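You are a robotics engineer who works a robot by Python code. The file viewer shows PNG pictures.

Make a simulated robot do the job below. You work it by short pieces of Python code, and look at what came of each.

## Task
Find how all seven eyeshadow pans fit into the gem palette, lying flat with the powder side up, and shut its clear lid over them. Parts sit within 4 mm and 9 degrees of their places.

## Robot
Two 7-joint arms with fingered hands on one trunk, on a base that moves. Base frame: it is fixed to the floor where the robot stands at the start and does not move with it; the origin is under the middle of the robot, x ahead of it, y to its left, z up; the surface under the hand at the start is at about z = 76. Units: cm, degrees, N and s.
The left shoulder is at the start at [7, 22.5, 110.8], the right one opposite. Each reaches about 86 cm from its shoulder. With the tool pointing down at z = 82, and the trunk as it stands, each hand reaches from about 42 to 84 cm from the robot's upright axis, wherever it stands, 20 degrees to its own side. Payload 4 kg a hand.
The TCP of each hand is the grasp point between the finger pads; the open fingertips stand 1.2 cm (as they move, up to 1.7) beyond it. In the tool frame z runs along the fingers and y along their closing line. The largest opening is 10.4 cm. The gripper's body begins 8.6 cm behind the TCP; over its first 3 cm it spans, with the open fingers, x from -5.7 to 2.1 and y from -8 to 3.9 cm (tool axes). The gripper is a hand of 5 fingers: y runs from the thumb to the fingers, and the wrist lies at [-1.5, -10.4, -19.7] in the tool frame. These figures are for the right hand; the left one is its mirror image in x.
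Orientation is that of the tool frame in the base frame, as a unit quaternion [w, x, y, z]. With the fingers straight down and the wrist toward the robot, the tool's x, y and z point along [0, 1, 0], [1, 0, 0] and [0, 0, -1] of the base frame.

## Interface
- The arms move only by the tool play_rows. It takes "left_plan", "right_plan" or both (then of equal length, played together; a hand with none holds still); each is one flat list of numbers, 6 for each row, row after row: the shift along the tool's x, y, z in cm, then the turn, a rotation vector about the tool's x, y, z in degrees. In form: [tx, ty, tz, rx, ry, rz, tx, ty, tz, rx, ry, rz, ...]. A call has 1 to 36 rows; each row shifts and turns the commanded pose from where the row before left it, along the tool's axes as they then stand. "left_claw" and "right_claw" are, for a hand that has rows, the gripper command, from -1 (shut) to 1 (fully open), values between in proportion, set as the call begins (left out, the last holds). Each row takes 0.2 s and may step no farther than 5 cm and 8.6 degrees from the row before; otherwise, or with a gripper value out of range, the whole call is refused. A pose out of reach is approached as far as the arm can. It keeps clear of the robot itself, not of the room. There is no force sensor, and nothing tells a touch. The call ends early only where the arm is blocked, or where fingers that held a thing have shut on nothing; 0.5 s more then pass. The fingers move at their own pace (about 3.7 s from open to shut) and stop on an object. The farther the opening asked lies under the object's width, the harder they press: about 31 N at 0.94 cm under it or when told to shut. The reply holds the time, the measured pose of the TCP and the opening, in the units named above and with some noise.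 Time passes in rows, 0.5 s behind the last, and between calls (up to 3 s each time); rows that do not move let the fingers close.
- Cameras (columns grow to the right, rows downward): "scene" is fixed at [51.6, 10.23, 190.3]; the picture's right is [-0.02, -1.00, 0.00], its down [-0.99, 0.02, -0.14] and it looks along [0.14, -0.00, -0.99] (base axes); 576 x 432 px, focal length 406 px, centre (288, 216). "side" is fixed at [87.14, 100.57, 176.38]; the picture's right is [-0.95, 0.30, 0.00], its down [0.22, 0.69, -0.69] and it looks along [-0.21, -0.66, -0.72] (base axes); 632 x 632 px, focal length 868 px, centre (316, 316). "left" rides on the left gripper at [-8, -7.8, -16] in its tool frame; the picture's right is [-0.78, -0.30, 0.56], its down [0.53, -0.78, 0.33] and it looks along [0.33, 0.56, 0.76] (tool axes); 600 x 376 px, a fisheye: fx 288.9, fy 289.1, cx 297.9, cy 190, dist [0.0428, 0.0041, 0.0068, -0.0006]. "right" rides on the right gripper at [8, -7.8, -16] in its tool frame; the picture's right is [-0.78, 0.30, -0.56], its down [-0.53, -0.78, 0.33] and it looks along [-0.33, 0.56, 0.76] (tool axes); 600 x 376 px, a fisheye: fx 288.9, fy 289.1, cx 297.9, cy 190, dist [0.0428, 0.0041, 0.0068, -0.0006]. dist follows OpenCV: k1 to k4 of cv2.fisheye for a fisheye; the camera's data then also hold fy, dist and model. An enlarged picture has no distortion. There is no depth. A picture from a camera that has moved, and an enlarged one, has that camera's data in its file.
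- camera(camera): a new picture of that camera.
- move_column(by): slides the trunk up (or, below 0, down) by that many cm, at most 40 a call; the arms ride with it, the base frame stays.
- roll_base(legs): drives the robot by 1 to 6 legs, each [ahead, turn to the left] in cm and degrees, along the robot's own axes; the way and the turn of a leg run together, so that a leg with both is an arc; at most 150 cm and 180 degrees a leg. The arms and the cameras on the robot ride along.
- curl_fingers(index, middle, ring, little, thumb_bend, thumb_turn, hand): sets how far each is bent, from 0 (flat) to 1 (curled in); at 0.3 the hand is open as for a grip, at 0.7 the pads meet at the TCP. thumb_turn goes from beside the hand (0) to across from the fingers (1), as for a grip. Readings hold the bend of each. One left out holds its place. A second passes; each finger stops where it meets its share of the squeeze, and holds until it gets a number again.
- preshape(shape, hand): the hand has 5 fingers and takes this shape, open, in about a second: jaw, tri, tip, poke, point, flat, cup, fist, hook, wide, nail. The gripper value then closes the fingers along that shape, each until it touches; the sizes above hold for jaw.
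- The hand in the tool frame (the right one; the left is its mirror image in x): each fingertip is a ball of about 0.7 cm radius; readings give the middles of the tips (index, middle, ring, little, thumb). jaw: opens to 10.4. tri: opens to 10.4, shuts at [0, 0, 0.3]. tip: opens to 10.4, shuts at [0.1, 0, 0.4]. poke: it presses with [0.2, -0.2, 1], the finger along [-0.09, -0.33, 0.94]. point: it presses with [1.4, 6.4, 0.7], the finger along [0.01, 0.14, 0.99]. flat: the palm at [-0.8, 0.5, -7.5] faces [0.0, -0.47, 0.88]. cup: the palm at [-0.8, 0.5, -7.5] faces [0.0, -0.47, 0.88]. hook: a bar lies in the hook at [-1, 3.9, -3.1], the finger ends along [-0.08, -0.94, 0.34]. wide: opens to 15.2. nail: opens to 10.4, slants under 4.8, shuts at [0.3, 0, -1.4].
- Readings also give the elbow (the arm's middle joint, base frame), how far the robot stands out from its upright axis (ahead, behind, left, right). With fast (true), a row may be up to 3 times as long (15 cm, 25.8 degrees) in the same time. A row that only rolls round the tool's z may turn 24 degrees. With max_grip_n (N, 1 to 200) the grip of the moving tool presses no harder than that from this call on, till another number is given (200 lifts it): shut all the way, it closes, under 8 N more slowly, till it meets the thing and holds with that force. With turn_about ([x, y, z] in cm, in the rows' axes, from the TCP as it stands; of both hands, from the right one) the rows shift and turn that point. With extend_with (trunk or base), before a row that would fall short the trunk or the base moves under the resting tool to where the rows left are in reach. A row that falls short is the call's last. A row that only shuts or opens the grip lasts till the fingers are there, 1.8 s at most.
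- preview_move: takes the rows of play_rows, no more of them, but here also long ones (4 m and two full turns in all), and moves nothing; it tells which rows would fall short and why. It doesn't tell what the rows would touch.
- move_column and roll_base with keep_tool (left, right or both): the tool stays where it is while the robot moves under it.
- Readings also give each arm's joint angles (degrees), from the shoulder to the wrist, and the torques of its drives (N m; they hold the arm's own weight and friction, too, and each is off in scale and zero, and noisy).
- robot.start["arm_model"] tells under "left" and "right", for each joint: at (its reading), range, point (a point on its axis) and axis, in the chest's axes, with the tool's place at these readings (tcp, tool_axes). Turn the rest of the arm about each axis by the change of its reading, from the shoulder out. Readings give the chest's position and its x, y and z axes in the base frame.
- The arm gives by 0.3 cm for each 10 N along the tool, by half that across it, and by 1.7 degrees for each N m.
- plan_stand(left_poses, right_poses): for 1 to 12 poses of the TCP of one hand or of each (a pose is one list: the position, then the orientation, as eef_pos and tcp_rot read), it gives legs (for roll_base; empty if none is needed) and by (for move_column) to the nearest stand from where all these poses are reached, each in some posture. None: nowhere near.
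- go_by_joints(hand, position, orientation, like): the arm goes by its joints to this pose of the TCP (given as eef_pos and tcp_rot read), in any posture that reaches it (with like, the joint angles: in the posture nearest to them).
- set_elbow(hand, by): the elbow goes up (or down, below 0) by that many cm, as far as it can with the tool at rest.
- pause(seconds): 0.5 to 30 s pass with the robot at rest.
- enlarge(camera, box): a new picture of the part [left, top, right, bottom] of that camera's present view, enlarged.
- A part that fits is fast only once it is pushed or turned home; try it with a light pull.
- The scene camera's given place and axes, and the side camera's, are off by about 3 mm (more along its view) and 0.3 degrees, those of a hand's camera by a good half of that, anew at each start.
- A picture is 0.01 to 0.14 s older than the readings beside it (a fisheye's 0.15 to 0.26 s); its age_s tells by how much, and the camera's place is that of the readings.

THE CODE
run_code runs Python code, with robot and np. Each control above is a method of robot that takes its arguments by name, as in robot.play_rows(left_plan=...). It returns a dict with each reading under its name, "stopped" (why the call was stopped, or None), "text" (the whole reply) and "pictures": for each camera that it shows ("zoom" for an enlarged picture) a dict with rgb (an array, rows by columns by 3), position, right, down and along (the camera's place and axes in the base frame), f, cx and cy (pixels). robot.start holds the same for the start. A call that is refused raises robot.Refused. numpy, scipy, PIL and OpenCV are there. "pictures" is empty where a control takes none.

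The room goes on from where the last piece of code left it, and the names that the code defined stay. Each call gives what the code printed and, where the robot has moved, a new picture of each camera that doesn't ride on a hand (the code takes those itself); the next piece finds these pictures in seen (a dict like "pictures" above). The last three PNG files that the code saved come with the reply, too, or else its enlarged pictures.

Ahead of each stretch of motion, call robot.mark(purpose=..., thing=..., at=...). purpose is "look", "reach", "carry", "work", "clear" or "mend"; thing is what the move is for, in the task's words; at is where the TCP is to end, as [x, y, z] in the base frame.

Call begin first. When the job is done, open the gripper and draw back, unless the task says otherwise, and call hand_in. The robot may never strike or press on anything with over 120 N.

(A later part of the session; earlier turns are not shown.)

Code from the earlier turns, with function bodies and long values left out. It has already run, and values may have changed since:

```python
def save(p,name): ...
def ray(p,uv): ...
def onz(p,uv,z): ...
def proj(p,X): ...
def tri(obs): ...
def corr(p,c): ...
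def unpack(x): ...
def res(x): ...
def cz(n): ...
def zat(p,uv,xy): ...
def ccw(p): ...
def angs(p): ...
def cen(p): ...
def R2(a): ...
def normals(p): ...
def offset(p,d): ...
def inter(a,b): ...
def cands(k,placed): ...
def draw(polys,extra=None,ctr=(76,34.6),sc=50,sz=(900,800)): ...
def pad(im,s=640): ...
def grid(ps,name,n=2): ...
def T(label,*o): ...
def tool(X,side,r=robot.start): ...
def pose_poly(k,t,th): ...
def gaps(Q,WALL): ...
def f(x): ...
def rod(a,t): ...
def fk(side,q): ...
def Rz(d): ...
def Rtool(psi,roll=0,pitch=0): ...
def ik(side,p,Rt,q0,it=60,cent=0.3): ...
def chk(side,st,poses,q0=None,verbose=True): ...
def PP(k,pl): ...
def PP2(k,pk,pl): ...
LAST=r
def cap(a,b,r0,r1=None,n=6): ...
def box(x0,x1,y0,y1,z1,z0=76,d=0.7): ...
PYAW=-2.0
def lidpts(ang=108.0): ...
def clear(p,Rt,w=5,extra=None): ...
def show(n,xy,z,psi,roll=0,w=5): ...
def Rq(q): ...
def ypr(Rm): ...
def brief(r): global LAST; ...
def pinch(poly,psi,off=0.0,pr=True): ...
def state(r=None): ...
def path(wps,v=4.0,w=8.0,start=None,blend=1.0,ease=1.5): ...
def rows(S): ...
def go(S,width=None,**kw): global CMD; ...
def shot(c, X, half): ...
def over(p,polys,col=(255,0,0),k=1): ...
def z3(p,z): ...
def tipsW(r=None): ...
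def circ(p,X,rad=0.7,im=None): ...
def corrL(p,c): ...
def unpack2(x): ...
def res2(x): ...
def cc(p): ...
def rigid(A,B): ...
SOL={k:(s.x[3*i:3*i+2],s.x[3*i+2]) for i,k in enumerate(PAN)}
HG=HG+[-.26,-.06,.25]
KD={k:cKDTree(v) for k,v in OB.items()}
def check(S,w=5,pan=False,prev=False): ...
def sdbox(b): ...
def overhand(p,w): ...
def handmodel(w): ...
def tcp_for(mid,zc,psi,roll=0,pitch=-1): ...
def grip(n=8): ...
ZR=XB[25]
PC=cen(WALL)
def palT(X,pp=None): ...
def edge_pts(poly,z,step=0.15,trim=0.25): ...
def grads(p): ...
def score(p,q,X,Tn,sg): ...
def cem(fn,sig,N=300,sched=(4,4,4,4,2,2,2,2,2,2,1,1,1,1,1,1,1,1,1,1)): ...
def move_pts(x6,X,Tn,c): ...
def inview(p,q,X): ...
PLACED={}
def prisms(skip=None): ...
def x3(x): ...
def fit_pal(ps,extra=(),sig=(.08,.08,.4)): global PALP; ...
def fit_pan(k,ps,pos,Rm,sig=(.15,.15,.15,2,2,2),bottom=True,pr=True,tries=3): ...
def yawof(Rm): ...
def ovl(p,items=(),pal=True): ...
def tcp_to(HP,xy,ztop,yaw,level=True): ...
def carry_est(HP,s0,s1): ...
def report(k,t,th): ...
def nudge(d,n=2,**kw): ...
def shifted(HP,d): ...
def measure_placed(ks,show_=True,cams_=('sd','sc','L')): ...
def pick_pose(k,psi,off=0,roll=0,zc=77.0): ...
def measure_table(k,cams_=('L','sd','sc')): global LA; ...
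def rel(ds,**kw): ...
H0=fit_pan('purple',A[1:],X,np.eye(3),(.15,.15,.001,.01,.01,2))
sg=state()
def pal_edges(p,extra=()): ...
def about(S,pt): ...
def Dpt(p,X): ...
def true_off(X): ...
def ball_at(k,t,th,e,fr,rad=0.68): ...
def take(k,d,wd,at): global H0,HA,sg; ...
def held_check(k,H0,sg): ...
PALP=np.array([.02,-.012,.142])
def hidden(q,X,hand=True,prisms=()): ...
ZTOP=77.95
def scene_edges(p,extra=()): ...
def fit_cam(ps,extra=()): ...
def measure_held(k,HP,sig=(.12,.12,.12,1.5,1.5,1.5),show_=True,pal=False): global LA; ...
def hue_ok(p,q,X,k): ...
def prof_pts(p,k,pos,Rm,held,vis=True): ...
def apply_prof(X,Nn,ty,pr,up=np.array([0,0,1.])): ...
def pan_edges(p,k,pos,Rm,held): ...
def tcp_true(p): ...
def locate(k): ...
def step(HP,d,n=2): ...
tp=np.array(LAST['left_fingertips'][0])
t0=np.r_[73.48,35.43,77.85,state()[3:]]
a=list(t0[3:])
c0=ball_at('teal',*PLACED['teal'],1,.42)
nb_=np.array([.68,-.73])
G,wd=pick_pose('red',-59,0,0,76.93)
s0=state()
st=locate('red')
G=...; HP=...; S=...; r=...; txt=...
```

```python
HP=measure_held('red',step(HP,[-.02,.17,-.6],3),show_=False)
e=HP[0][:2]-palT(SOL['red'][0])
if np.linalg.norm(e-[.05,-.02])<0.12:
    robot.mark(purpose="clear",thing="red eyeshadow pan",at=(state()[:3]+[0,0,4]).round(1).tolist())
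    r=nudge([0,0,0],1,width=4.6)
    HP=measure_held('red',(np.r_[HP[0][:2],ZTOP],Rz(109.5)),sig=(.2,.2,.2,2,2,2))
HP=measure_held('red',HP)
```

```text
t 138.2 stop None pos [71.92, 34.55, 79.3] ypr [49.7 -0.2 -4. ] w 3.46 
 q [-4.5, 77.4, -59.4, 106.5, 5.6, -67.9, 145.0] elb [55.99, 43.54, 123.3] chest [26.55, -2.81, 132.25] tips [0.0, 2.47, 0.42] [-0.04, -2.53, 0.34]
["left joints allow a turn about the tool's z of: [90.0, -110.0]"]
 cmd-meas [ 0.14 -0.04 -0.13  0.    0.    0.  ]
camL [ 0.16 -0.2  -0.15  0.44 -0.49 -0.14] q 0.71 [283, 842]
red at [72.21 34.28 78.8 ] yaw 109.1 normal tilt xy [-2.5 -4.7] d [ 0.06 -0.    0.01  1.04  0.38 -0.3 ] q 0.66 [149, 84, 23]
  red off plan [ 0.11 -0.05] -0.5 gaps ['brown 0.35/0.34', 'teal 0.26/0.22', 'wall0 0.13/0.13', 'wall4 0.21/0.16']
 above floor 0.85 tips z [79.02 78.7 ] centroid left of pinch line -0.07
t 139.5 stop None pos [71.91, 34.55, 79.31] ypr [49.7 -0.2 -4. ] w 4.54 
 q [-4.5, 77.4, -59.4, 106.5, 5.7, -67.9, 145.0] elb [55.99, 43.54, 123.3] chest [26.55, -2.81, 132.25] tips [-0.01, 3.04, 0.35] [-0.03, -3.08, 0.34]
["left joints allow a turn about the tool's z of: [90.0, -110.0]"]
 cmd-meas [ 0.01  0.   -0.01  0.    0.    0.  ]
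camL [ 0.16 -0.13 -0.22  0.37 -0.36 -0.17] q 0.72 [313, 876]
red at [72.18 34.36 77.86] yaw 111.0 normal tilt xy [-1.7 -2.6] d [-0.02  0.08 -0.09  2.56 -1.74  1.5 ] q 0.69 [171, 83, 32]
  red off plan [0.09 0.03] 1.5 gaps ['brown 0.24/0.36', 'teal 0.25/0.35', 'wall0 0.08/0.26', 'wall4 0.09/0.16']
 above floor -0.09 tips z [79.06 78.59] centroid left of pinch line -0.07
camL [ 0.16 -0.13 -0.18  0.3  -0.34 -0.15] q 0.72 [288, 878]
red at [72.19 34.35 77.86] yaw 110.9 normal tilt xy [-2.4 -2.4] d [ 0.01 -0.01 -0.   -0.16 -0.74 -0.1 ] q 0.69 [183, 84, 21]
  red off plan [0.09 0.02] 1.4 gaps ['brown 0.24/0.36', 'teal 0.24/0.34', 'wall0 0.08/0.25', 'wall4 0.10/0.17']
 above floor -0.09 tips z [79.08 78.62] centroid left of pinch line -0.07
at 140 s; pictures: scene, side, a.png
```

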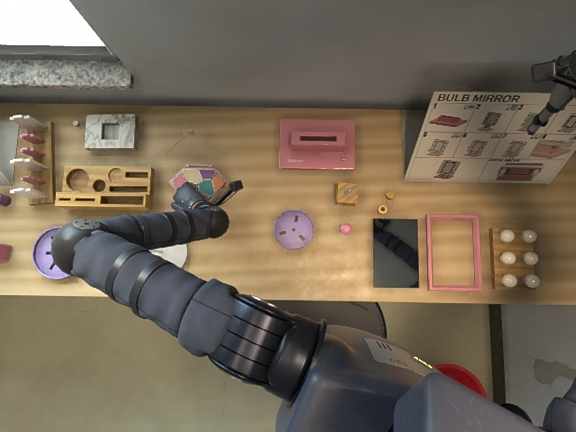

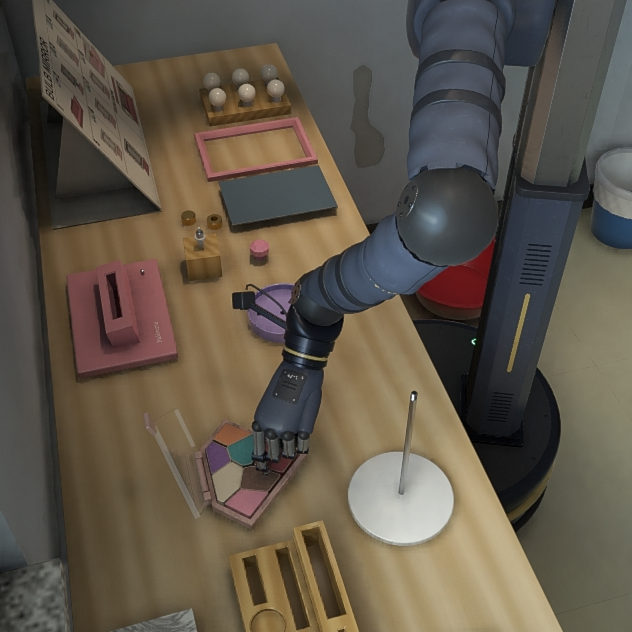

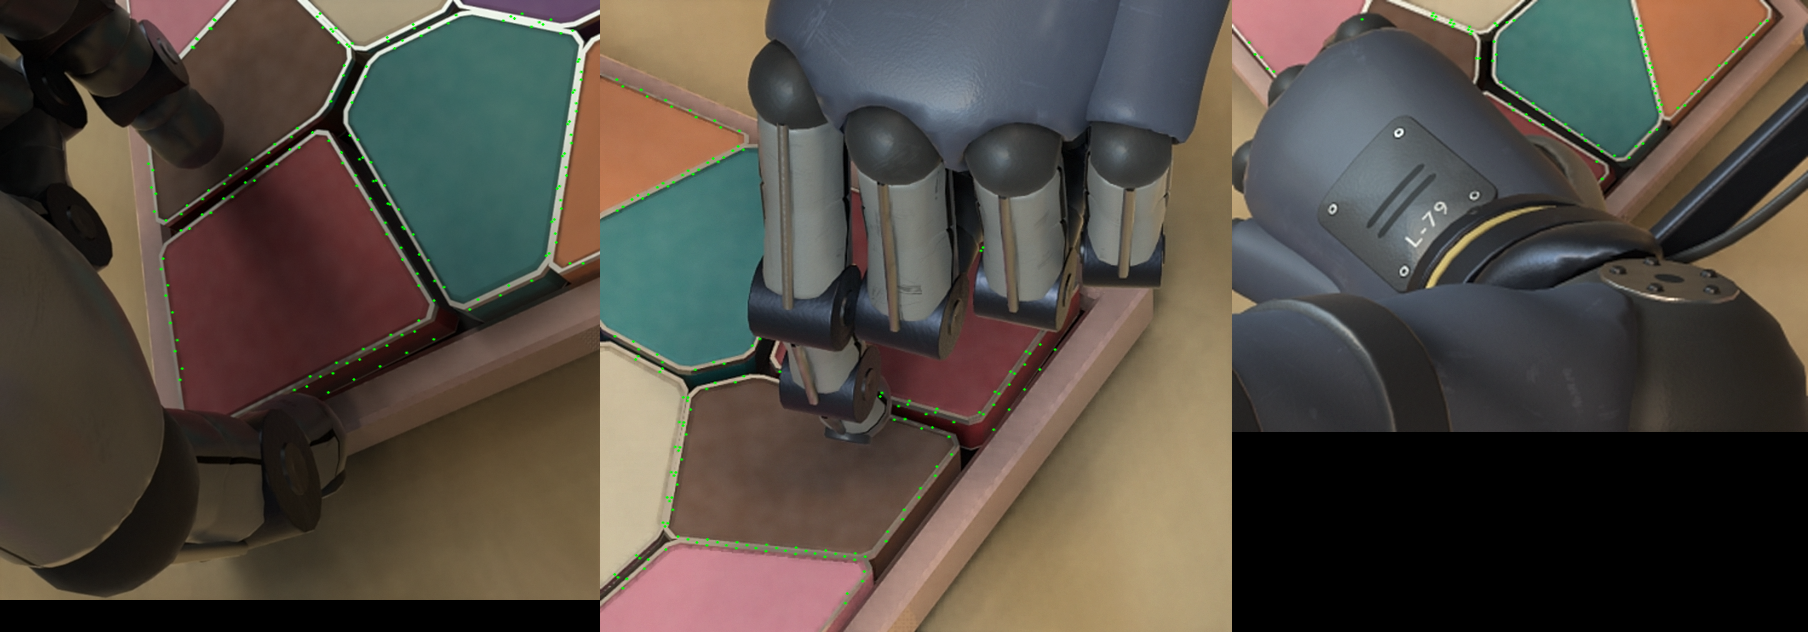

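```python
PLACED['red']=(HP[0][:2],np.radians(yawof(HP[1])))
def lidp(a,s,h,u=0):
    a=np.radians(a);return Rz(PYAW+PALP[2])@[-s*np.cos(a)+h*np.sin(a),u,s*np.sin(a)+h*np.cos(a)]+HG+[.02,.04,0]
mid=np.array([0,-.05,.35])
def cage(a,s,pitch,psi=15,h=.55): return np.r_[lidp(a,s,h),psi,0,pitch]
s0=state();Gh=about([cage(107.3,18.3,10)],mid)[0];print(Gh,lidp(107.3,15.45,.55))
robot.mark(purpose="reach",thing="clear lid of the palette",at=about([cage(107.3,14,10)],mid)[0][:3].round(1).tolist())
S=path([s0+[0,0,2.5,0,0,0],[74,34,91,35,0,0],[81,34,98.5,20,0,7],Gh+[-.3,0,1.5,0,0,0],Gh],v=[1.6,4,4,3,1.2]);S=np.vstack([S,S[-1]]);check(S,3)
r=go(S,width=2.4)
for _ in range(2):measure_placed(['red'],False,('sd','sc'))
ps=[shot(c,[*PC,ZR],8.5) for c in('sd','sc')];tb=np.array([lidp(107.3,15.45,.55,u) for u in(-1.2,1.2)]);pt=[shot(c,tb.mean(0)+[0,0,1],5) for c in('sd','L')]
grid(ps+[circ(p,tipsW(),im=over(p,[tb])) for p in pt],'a.png')
```

```text
[88.18094135 34.24904831 95.31456675 15.          0.         10.        ] [87.22749616 34.24463776 92.25749817]
13 rows; clear [(2.8, 'lid'), (7.6, 'org'), (7.9, 'disc'), (8.3, 'wall')]
t 142.6 stop None pos [88.05, 34.21, 95.28] ypr [15.2  0.1  9.7] w 2.46 
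 q [-37.6, 116.0, -19.8, 95.8, 60.1, -17.2, 89.2] elb [63.85, 37.67, 142.17] chest [26.57, -2.92, 132.23] tips [-0.11, 2.02, 0.42] [0.04, -1.94, 0.29]
["left joints allow a turn about the tool's z of: [70.0, -80.0]"]
 cmd-meas [ 0.13  0.04  0.03 -0.17 -0.07  0.26]
palette [ 0.022 -0.001  0.398] q 0.69 [169, 189]
red at [72.17 34.34 77.94] yaw 111.4 normal tilt xy [-0.6  0.6] d [-0.02 -0.01 -0.02 -0.64 -0.64  0.44] q 0.72 [226, 196]
  red off plan [0.07 0.01] 1.8 gaps ['brown 0.25/0.40', 'teal 0.24/0.36', 'wall0 0.05/0.26', 'wall4 0.08/0.17']
palette [ 0.022 -0.001  0.398] q 0.69 [168, 189]
red at [72.17 34.34 77.94] yaw 111.3 normal tilt xy [-0.7  0.6] d [ 0.    0.   -0.02 -0.6  -0.69 -0.03] q 0.72 [226, 196]
  red off plan [0.07 0.02] 1.8 gaps ['brown 0.25/0.40', 'teal 0.24/0.36', 'wall0 0.05/0.26', 'wall4 0.08/0.17']
at 143 s; pictures: scene, side, a.png
```

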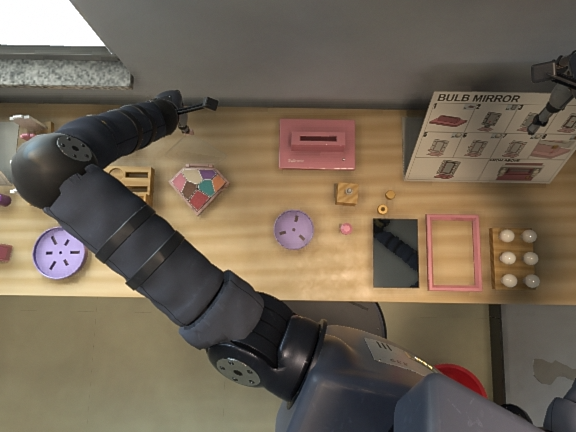

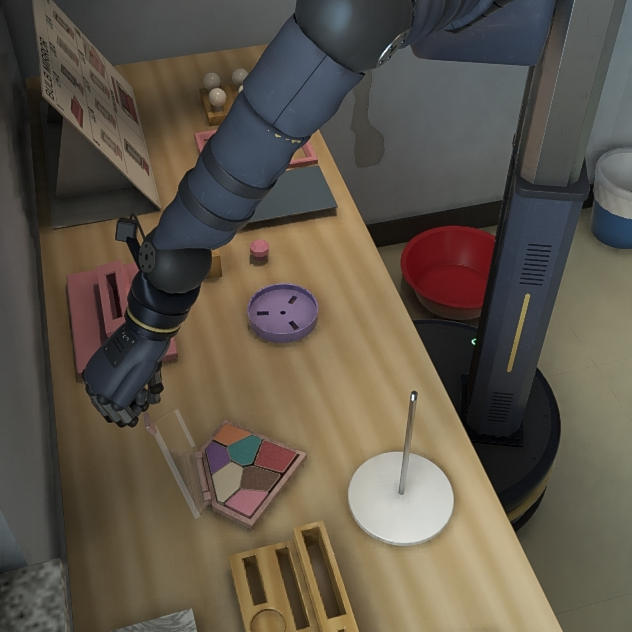

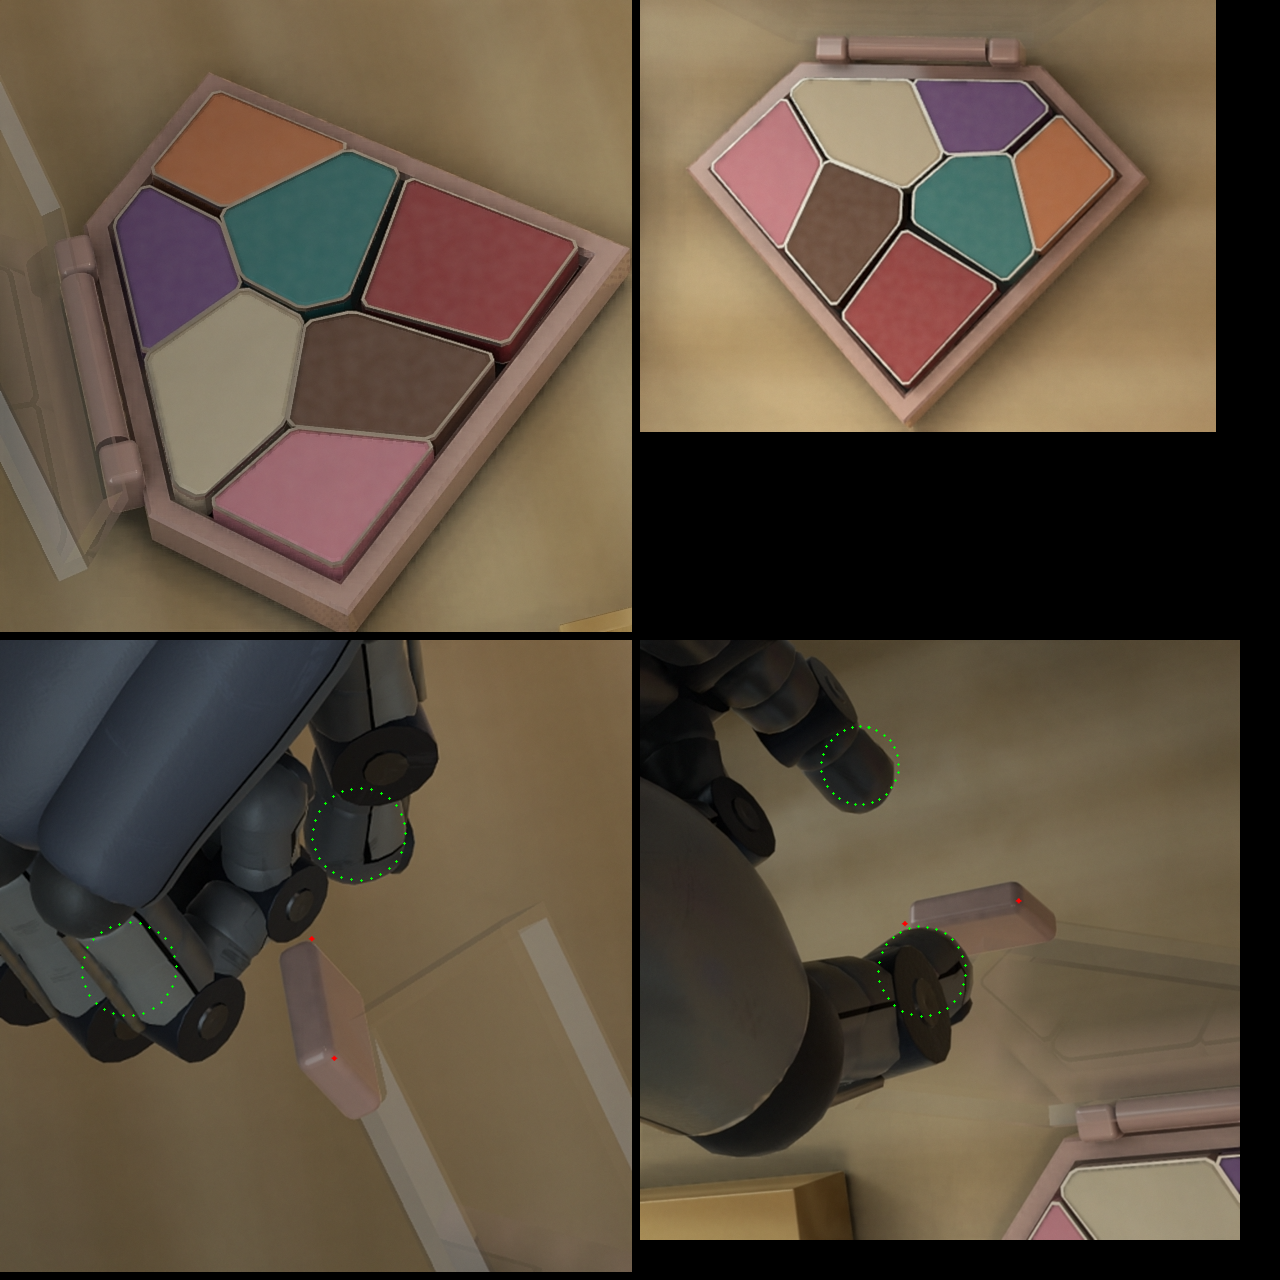

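```python
t0=np.r_[state()[:3]+Rtool(*state()[3:])@mid,state()[3:]]
wp=[cage(108,16.5,10),cage(108,14.1,10)]+[cage(a,14.1,np.interp(a,[50,108],[-27,10])) for a in np.arange(104,49,-6)]
S=about(path(wp,v=[1.4,1.2]+[1.4]*(len(wp)-2),w=7,start=t0,ease=1),mid);S=np.vstack([S,S[-1]]);check(S,2.5)
robot.mark(purpose="work",thing="clear lid of the palette",at=S[-1,:3].round(1).tolist())
txt=robot.preview_move(left_plan=rows(S))['text'];print(txt.split('left fingertips')[0])
if 'every row' in txt:
    r=go(S);X=tipsW().mean(0);pt=[shot(c,X,6) for c in('sd','L')]
    grid([circ(p,tipsW(),im=over(p,[np.array([lidp(a,15.45,.55,u) for u in(-1.2,1.2) for a in(44,50,56)])])) for p in pt],'a.png')
```

```text
16 rows; clear [(-0.5, 'lid'), (8.2, 'rod'), (8.5, 'wall'), (13.8, 'org')]
every row is in reach

t 146.0 stop None pos [73.35, 34.55, 89.41] ypr [ 15.2   0.1 -27. ] w 2.46 
 q [-11.8, 89.6, -69.0, 117.2, -38.9, -77.5, 152.7] elb [56.48, 44.51, 130.5] chest [26.57, -2.89, 132.23] tips [-0.11, 2.02, 0.42] [0.04, -1.94, 0.29]
["left joints allow a turn about the tool's z of: [190.0, -50.0]"]
 cmd-meas [ 0.01  0.05 -0.25 -0.16 -0.12 -0.  ]
at 146 s; pictures: scene, side, a.png
```

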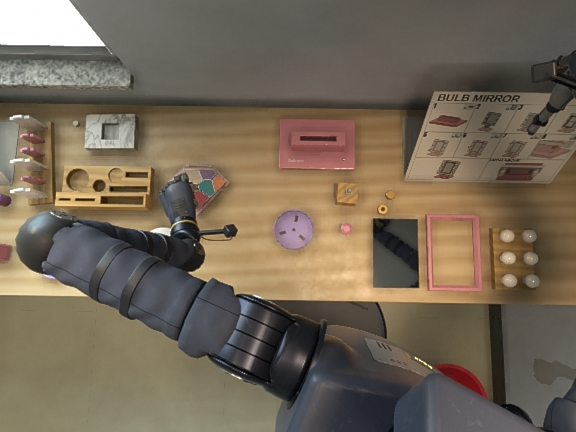

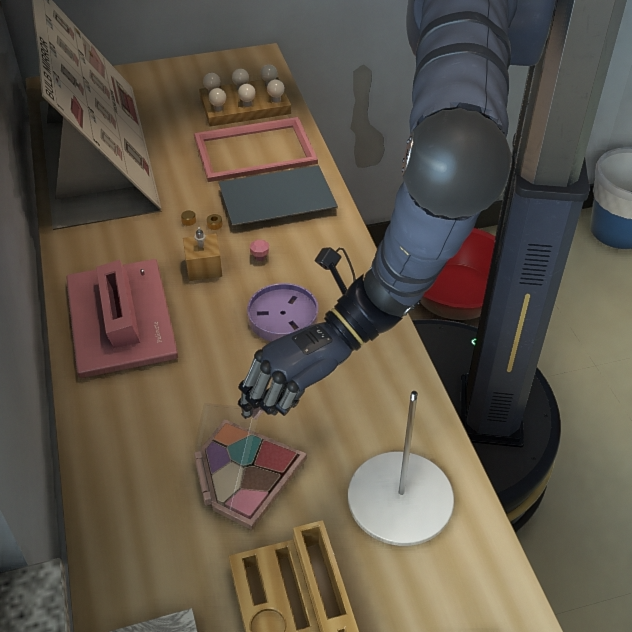

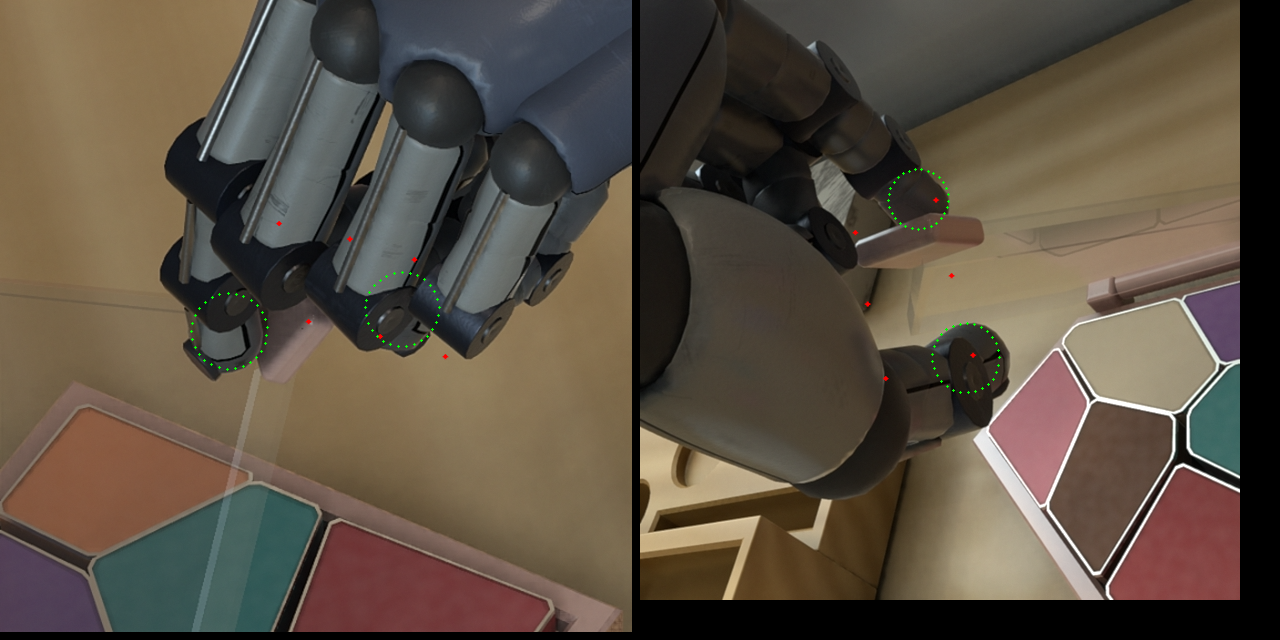

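```python
tp=np.array([0,2.0,.42]);s0=state();t0=np.r_[s0[:3]+Rtool(*s0[3:])@tp+[.08,-.05,-.12],s0[3:]];print(t0,lidp(53,13.7,1.45))
wp=[np.r_[lidp(a,13.95,1.5),15,0,np.interp(a,[0,50],[-10,-27])] for a in(46,40,33,26,19,12,6,2,0)]
S=about(path(wp,v=[1.5]*7+[.8,.4],w=7,start=t0,ease=1),tp);S=np.vstack([S,S[-1]]);KD.pop('lid');check(S,2.5)
robot.mark(purpose="work",thing="clear lid of the palette",at=S[-1,:3].round(1).tolist())
txt=robot.preview_move(left_plan=rows(S))['text'];print(txt.split('left fingertips')[0]);print(LAST['left_joint torques'])
if 'every row' in txt:
    r=go(S);print(r['left_joint torques'],tipsW());X=lidp(0,13,0);pt=[shot(c,X,5) for c in('sd','L')]+[shot('sd',[77.5,42,77.5],4),shot('L',[*PC,ZR],9)]
    grid([over(p,[np.array([lidp(a,15.45,.55,u) for u in(-1.2,1.2) for a in(0,)])]) for p in pt],'a.png')
```

```text
[ 75.33436885  35.01472804  89.82369873  15.15825837   0.12310319
 -26.99830691] [75.02592613 34.58814106 89.48393827]
13 rows; clear [(5.0, 'disc'), (6.3, 'rod'), (8.1, 'org'), (16.5, 'dish')]
every row is in reach

[2.54, 11.76, 2.19, 0.71, -0.39, -1.01, 0.01]
t 148.7 stop None pos [66.15, 34.24, 79.33] ypr [ 15.2  -0.2 -10.1] w 2.46 
 q [-14.0, 80.8, -71.1, 108.1, -36.3, -63.6, 152.9] elb [54.74, 44.63, 125.36] chest [26.54, -2.9, 132.24] tips [-0.16, 1.89, 0.42] [0.04, -1.94, 0.29]
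["left joints allow a turn about the tool's z of: [90.0, -150.0]"]
 cmd-meas [ 0.04  0.01 -0.09 -0.16  0.2   0.13]
[1.88, 11.38, 1.45, 0.96, -0.2, -0.59, 0.02] [[68.05899529 34.59119056 79.24936396]
 [64.34600409 33.7903511  78.70333053]]
at 149 s; pictures: scene, side, a.png
```

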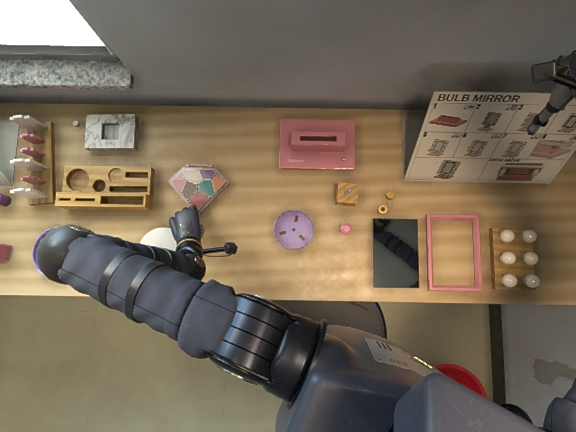

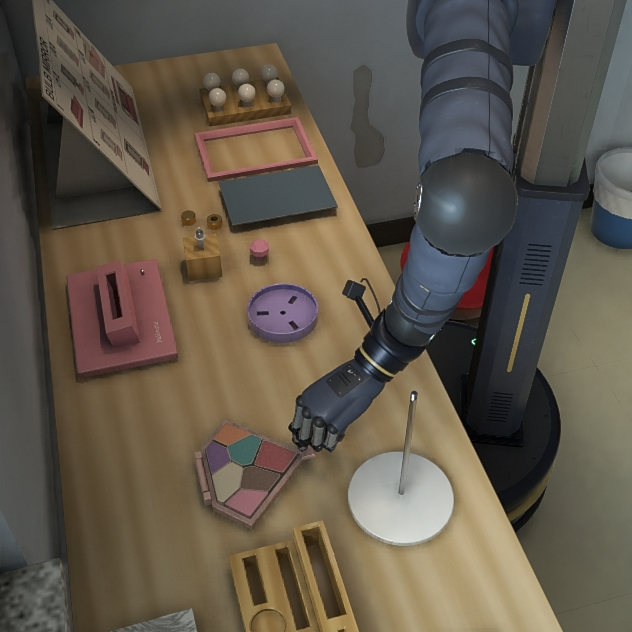

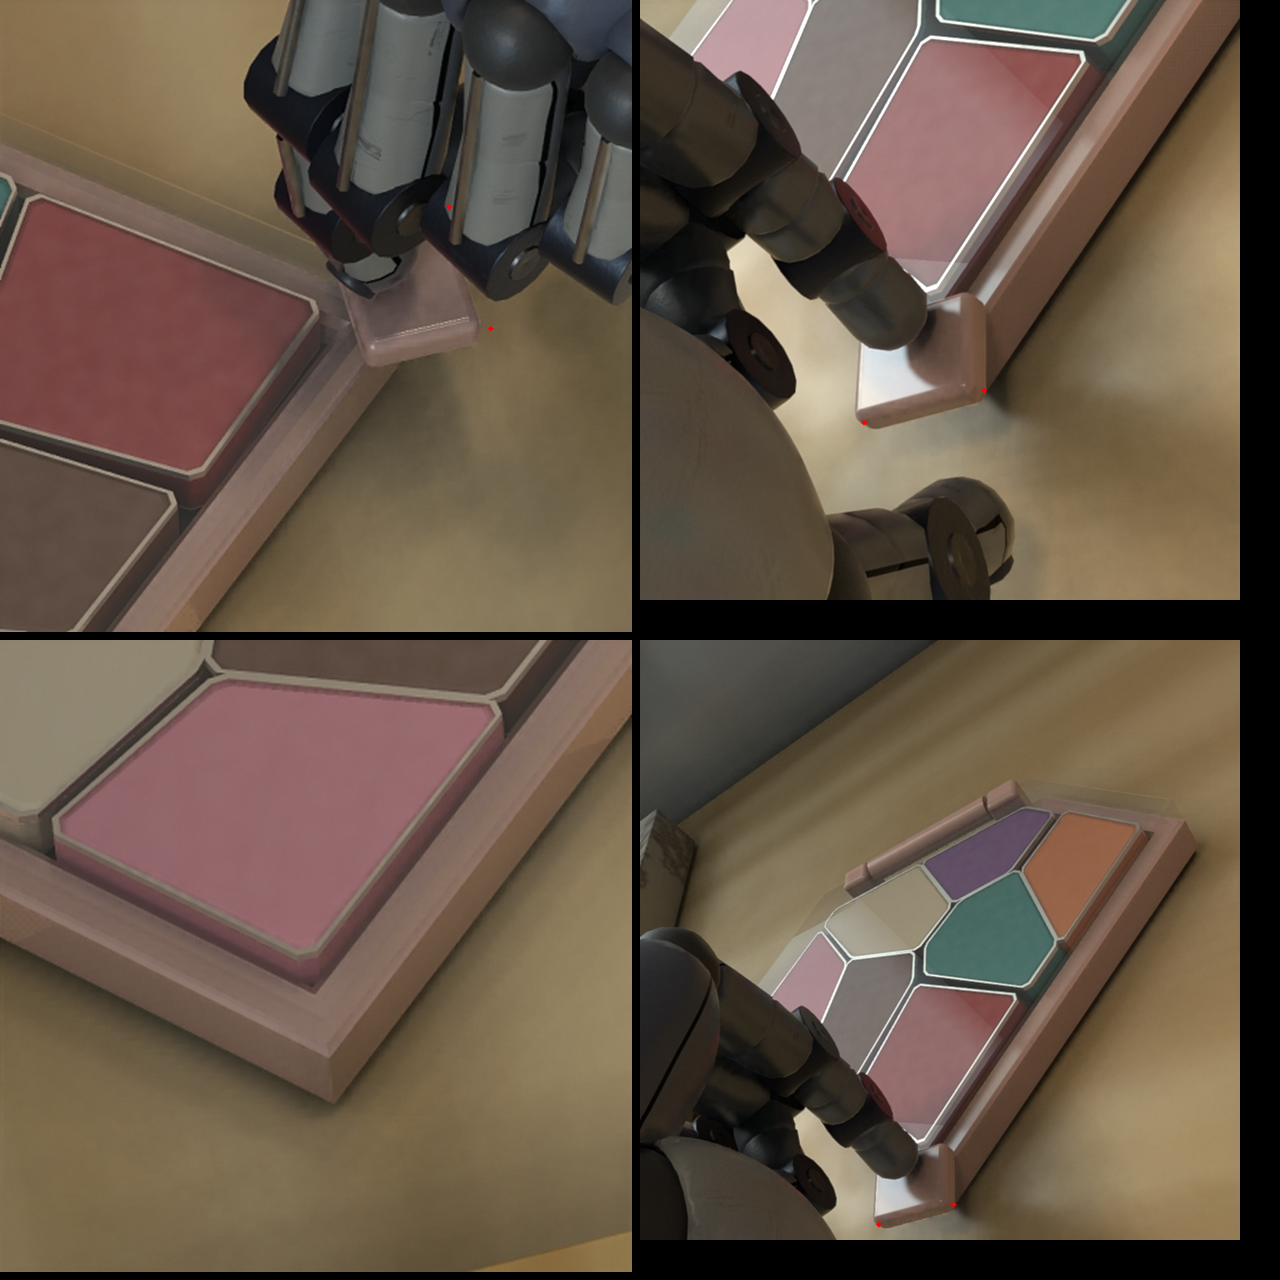

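```python
print(state()); print(tipsW())
p1=shot('sd',[*PC,ZR],10); p2=shot('sc',[*PC,ZR],10); p3=shot('L',[69,34.4,78],5)
grid([p1,p2,p3],'a.png')
```

```text
[ 66.15        34.24        79.33        15.16065715  -0.20178407
 -10.12512312]
[[68.05899529 34.59119056 79.24936396]
 [64.34600409 33.7903511  78.70333053]]
at 149 s; pictures: a.png
```

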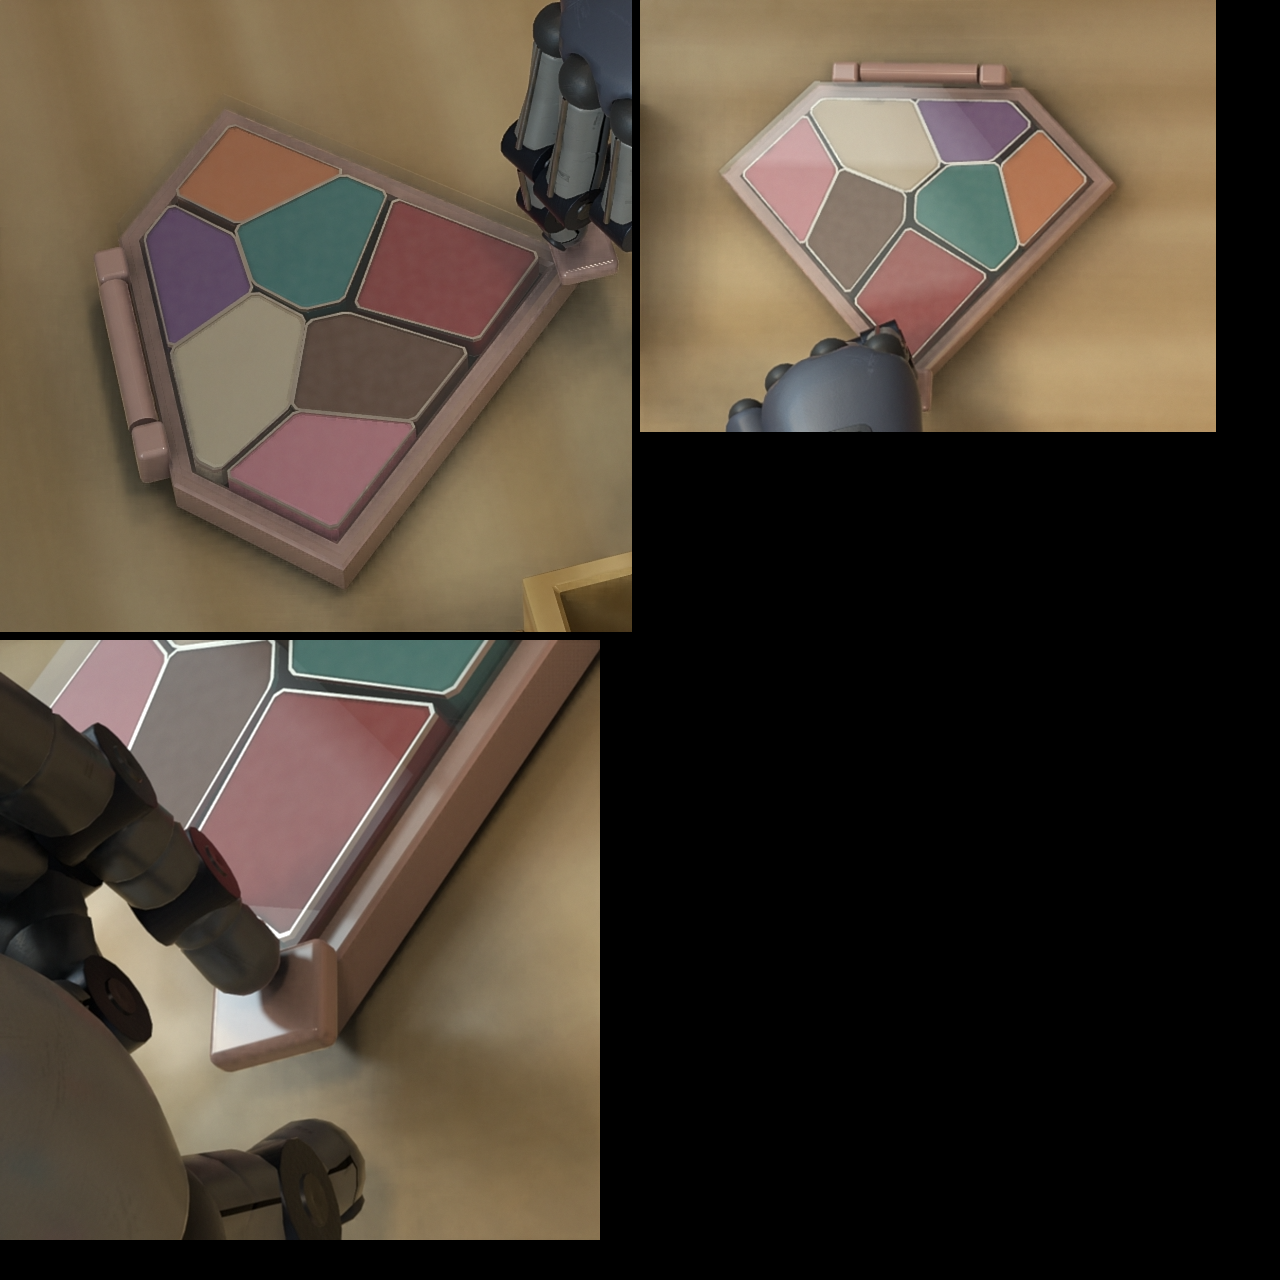

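```python
q0=shot('sd',[68.5,34.4,78],3)
s=state()
robot.mark(purpose="work",thing="clear lid of the palette",at=[float(s[0]+.1),float(s[1]),float(s[2]-.35)])
r=nudge([0.1,0,-0.35],2)
print(state(),tipsW())
q1=shot('sd',[68.5,34.4,78],3); q3=shot('L',[69,34.4,78],5)
grid([q0,q1,p3,q3],'a.png')
```

```text
t 149.6 stop None pos [66.34, 34.15, 79.24] ypr [ 15.1  -0.  -10.7] w 2.43 
 q [-13.9, 80.4, -71.0, 107.7, -36.5, -63.7, 152.8] elb [54.83, 44.48, 125.03] chest [26.45, -2.92, 132.41] tips [-0.03, 1.7, 0.42] [0.04, -1.94, 0.29]
["left joints allow a turn about the tool's z of: [80.0, -160.0]"]
 cmd-meas [-0.09  0.09 -0.26  0.05 -0.17  0.6 ]
[ 6.63400000e+01  3.41500000e+01  7.92400000e+01  1.51057695e+01
 -2.98281090e-02 -1.07255074e+01] [[68.03588012 34.57664116 79.14372989]
 [64.54152351 33.70562279 78.5940037 ]]
at 150 s; pictures: scene, side, a.png
```

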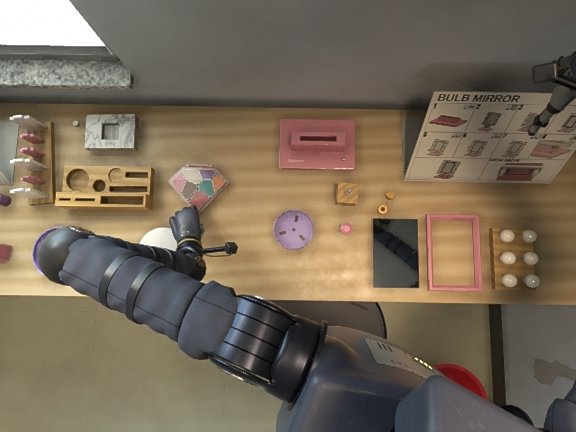

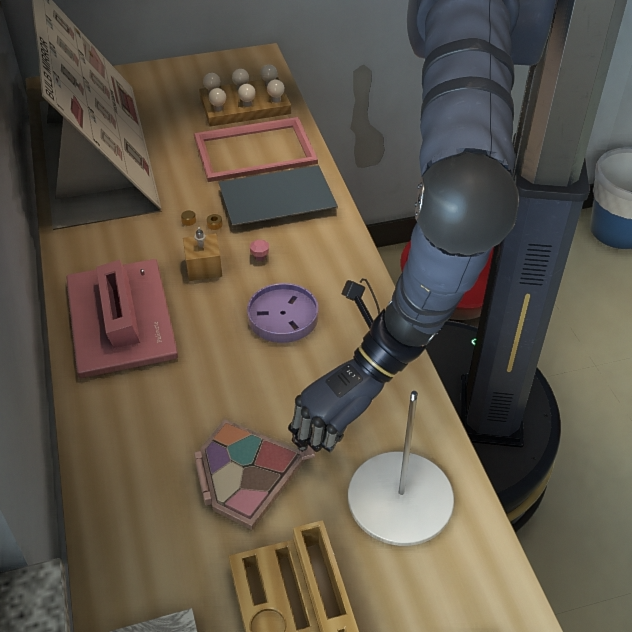

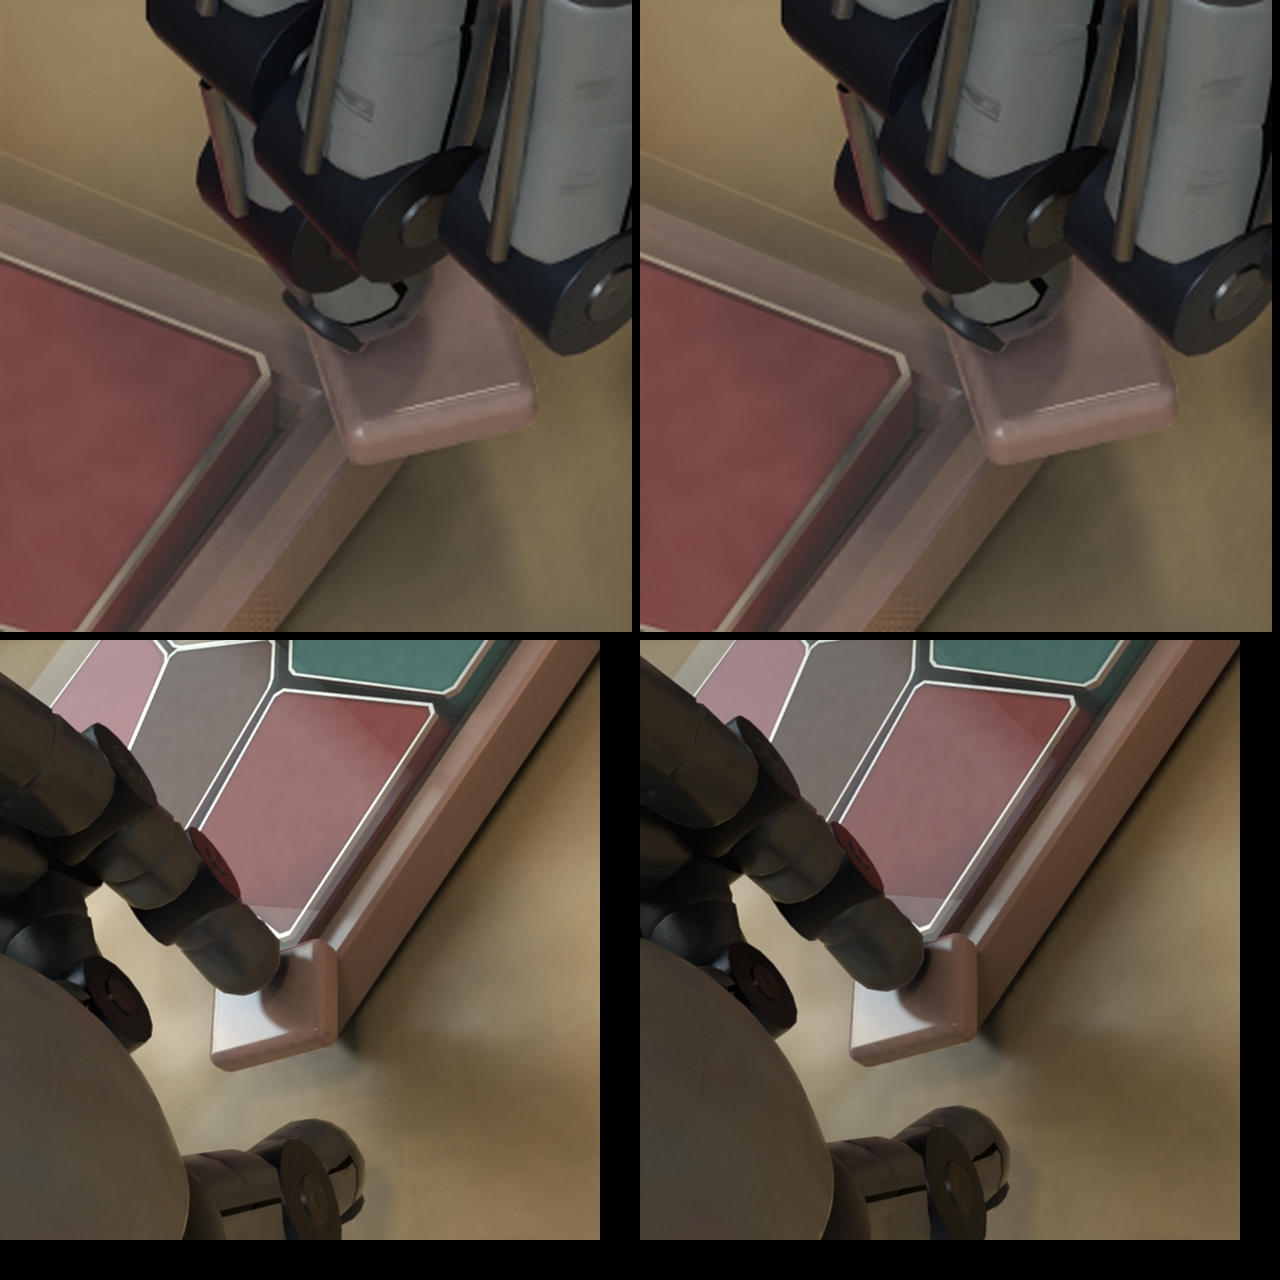

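```python
a1=shot('sd',[72.5,30.5,78],5.5); a2=shot('sd',[79.5,29,78],4); a3=shot('sd',[73,38.5,78],5.5); a4=shot('L',[73,30,77.5],6)
from PIL import Image, ImageOps
for a in (a1,a2,a3,a4):
    a['rgb']=np.array(ImageOps.autocontrast(Image.fromarray(a['rgb']),cutoff=1))
grid([a1,a2,a3,a4],'a.png')
```

```text
at 150 s; pictures: a.png
```

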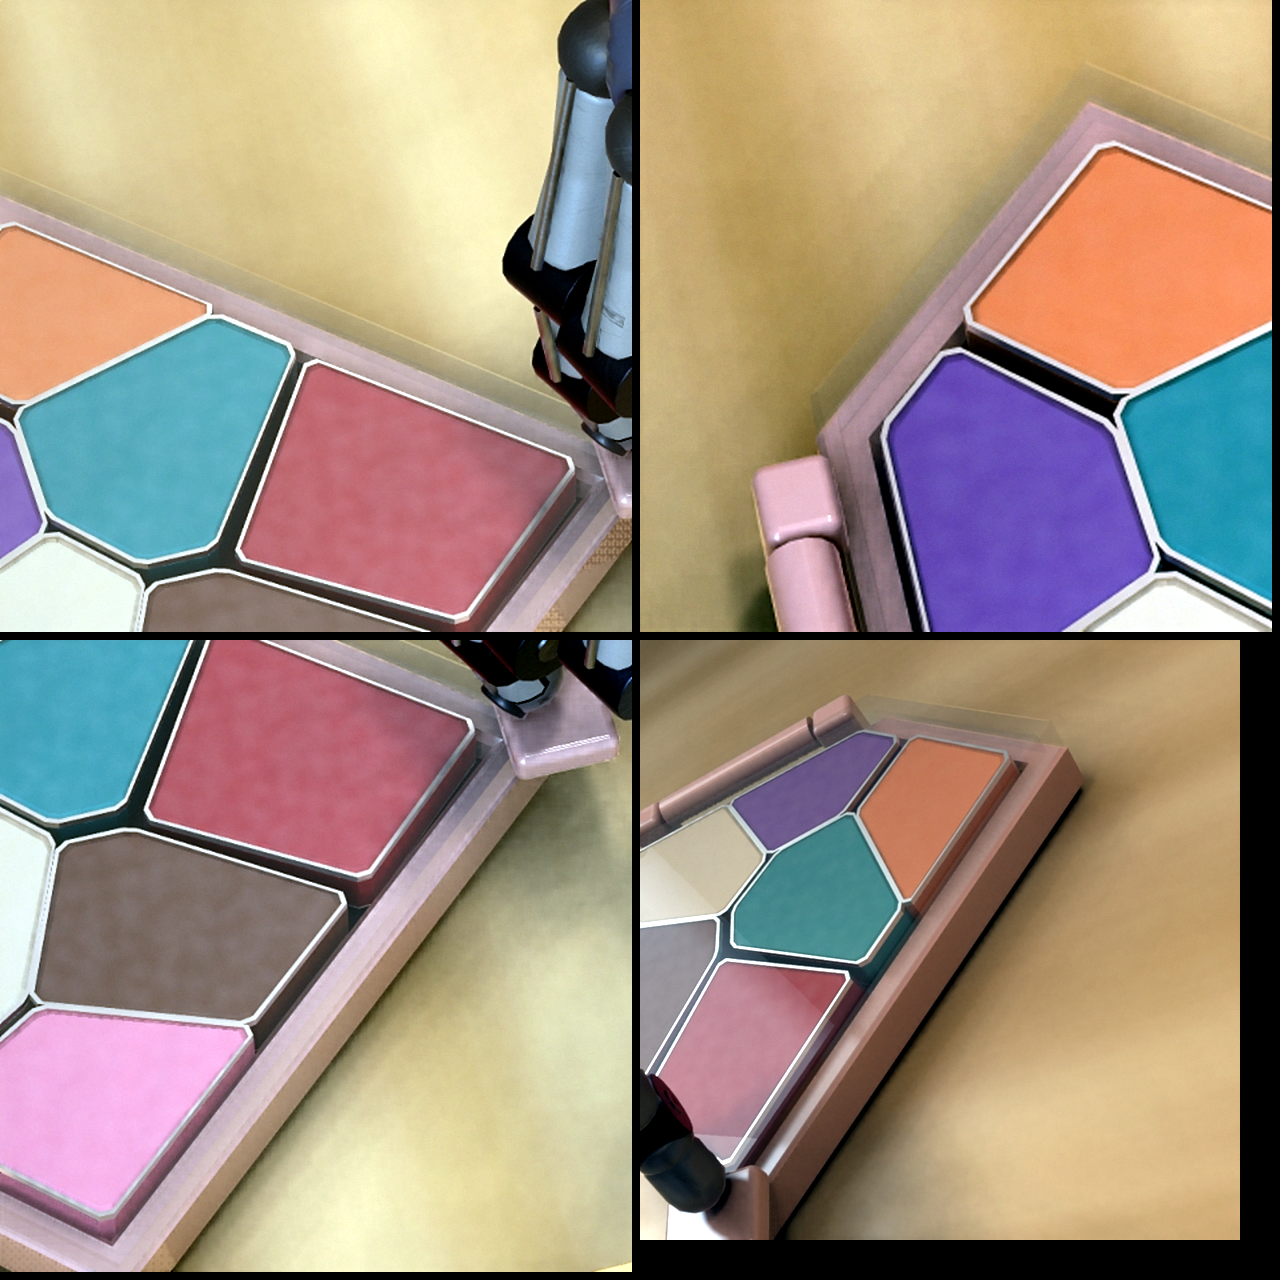

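```python
s=state()
S1=path([s+np.array([0,0,2.5,0,0,0])],v=2.5,ease=1.0)
S2=path([S1[-1]+np.array([0,-1,4,0,0,2]),[63,24,96,15,0,-3]],start=S1[-1],v=2.2)
print(robot.preview_move(left_plan=rows(np.r_[S1,S2[1:]]))['text'])
try: print(check(S2,10.4))
except Exception as e: print(e)
```

```text
left hand would fall short: row 11, 12 (row 11: joint 4 at its end (1 is at the shoulder); short by 1.7 cm and 1.0 degrees; the last pose is in reach with the trunk moved by 5.0 cm; with extend_with the robot looks for a place from which the rows are in reach)
left fingertips at the last pose, as now bent (base frame): [[64.9, 24.7, 95.4], [62.3, 25.0, 100.4], [61.6, 26.5, 101.2], [61.2, 27.6, 101.9], [61.2, 23.8, 95.3]]
10 rows; clear [(5.4, 'disc'), (6.5, 'rod'), (9.2, 'org'), (17.0, 'dish')]
None
at 150 s; pictures: scene, side
```

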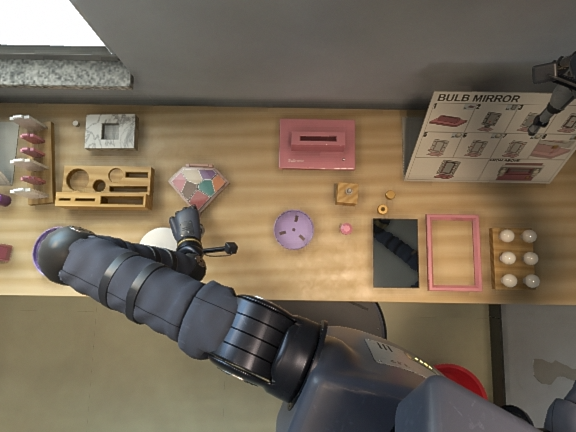

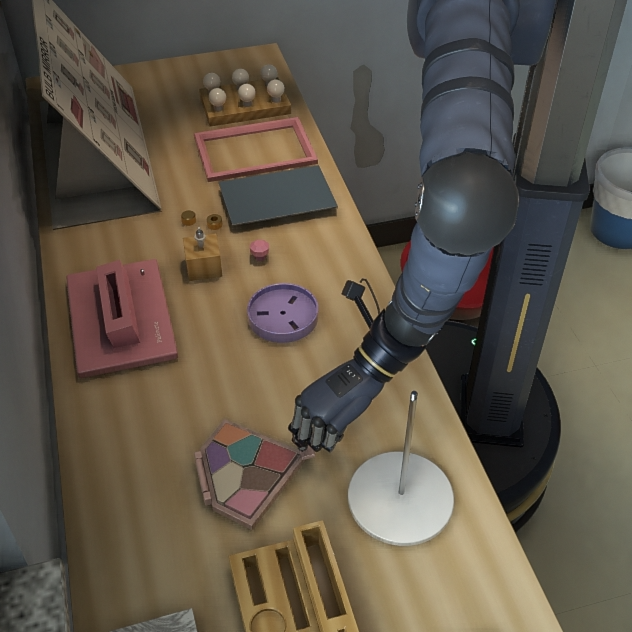

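```python
for e in ([66,22,93,10,0,-10],[65,24,92,15,0,-10],[67,20,94,5,0,-10]):
    S2=path([S1[-1]+np.array([0,-1,3,0,0,0]),e],start=S1[-1],v=2.0)
    print(e,robot.preview_move(left_plan=rows(np.r_[S1,S2[1:]]))['text']); check(S2,10.4)
```

```text
[66, 22, 93, 10, 0, -10] every row is in reach
left fingertips at the last pose, as now bent (base frame): [[67.9, 22.6, 92.6], [64.8, 23.0, 97.3], [64.1, 24.5, 98.0], [63.7, 25.6, 98.7], [64.2, 21.9, 92.1]]
11 rows; clear [(5.4, 'disc'), (6.5, 'rod'), (9.2, 'org'), (14.3, 'dish')]
[65, 24, 92, 15, 0, -10] every row is in reach
left fingertips at the last pose, as now bent (base frame): [[66.9, 24.7, 91.6], [63.7, 24.8, 96.3], [62.9, 26.3, 97.0], [62.4, 27.4, 97.7], [63.2, 23.8, 91.1]]
9 rows; clear [(5.4, 'disc'), (6.5, 'rod'), (9.2, 'org'), (14.4, 'dish')]
[67, 20, 94, 5, 0, -10] every row is in reach
left fingertips at the last pose, as now bent (base frame): [[68.9, 20.4, 93.6], [65.8, 21.1, 98.3], [65.3, 22.6, 99.0], [65.0, 23.8, 99.7], [65.2, 20.1, 93.1]]
12 rows; clear [(5.4, 'disc'), (6.5, 'rod'), (9.2, 'org'), (14.2, 'dish')]
at 150 s; pictures: scene, side
```

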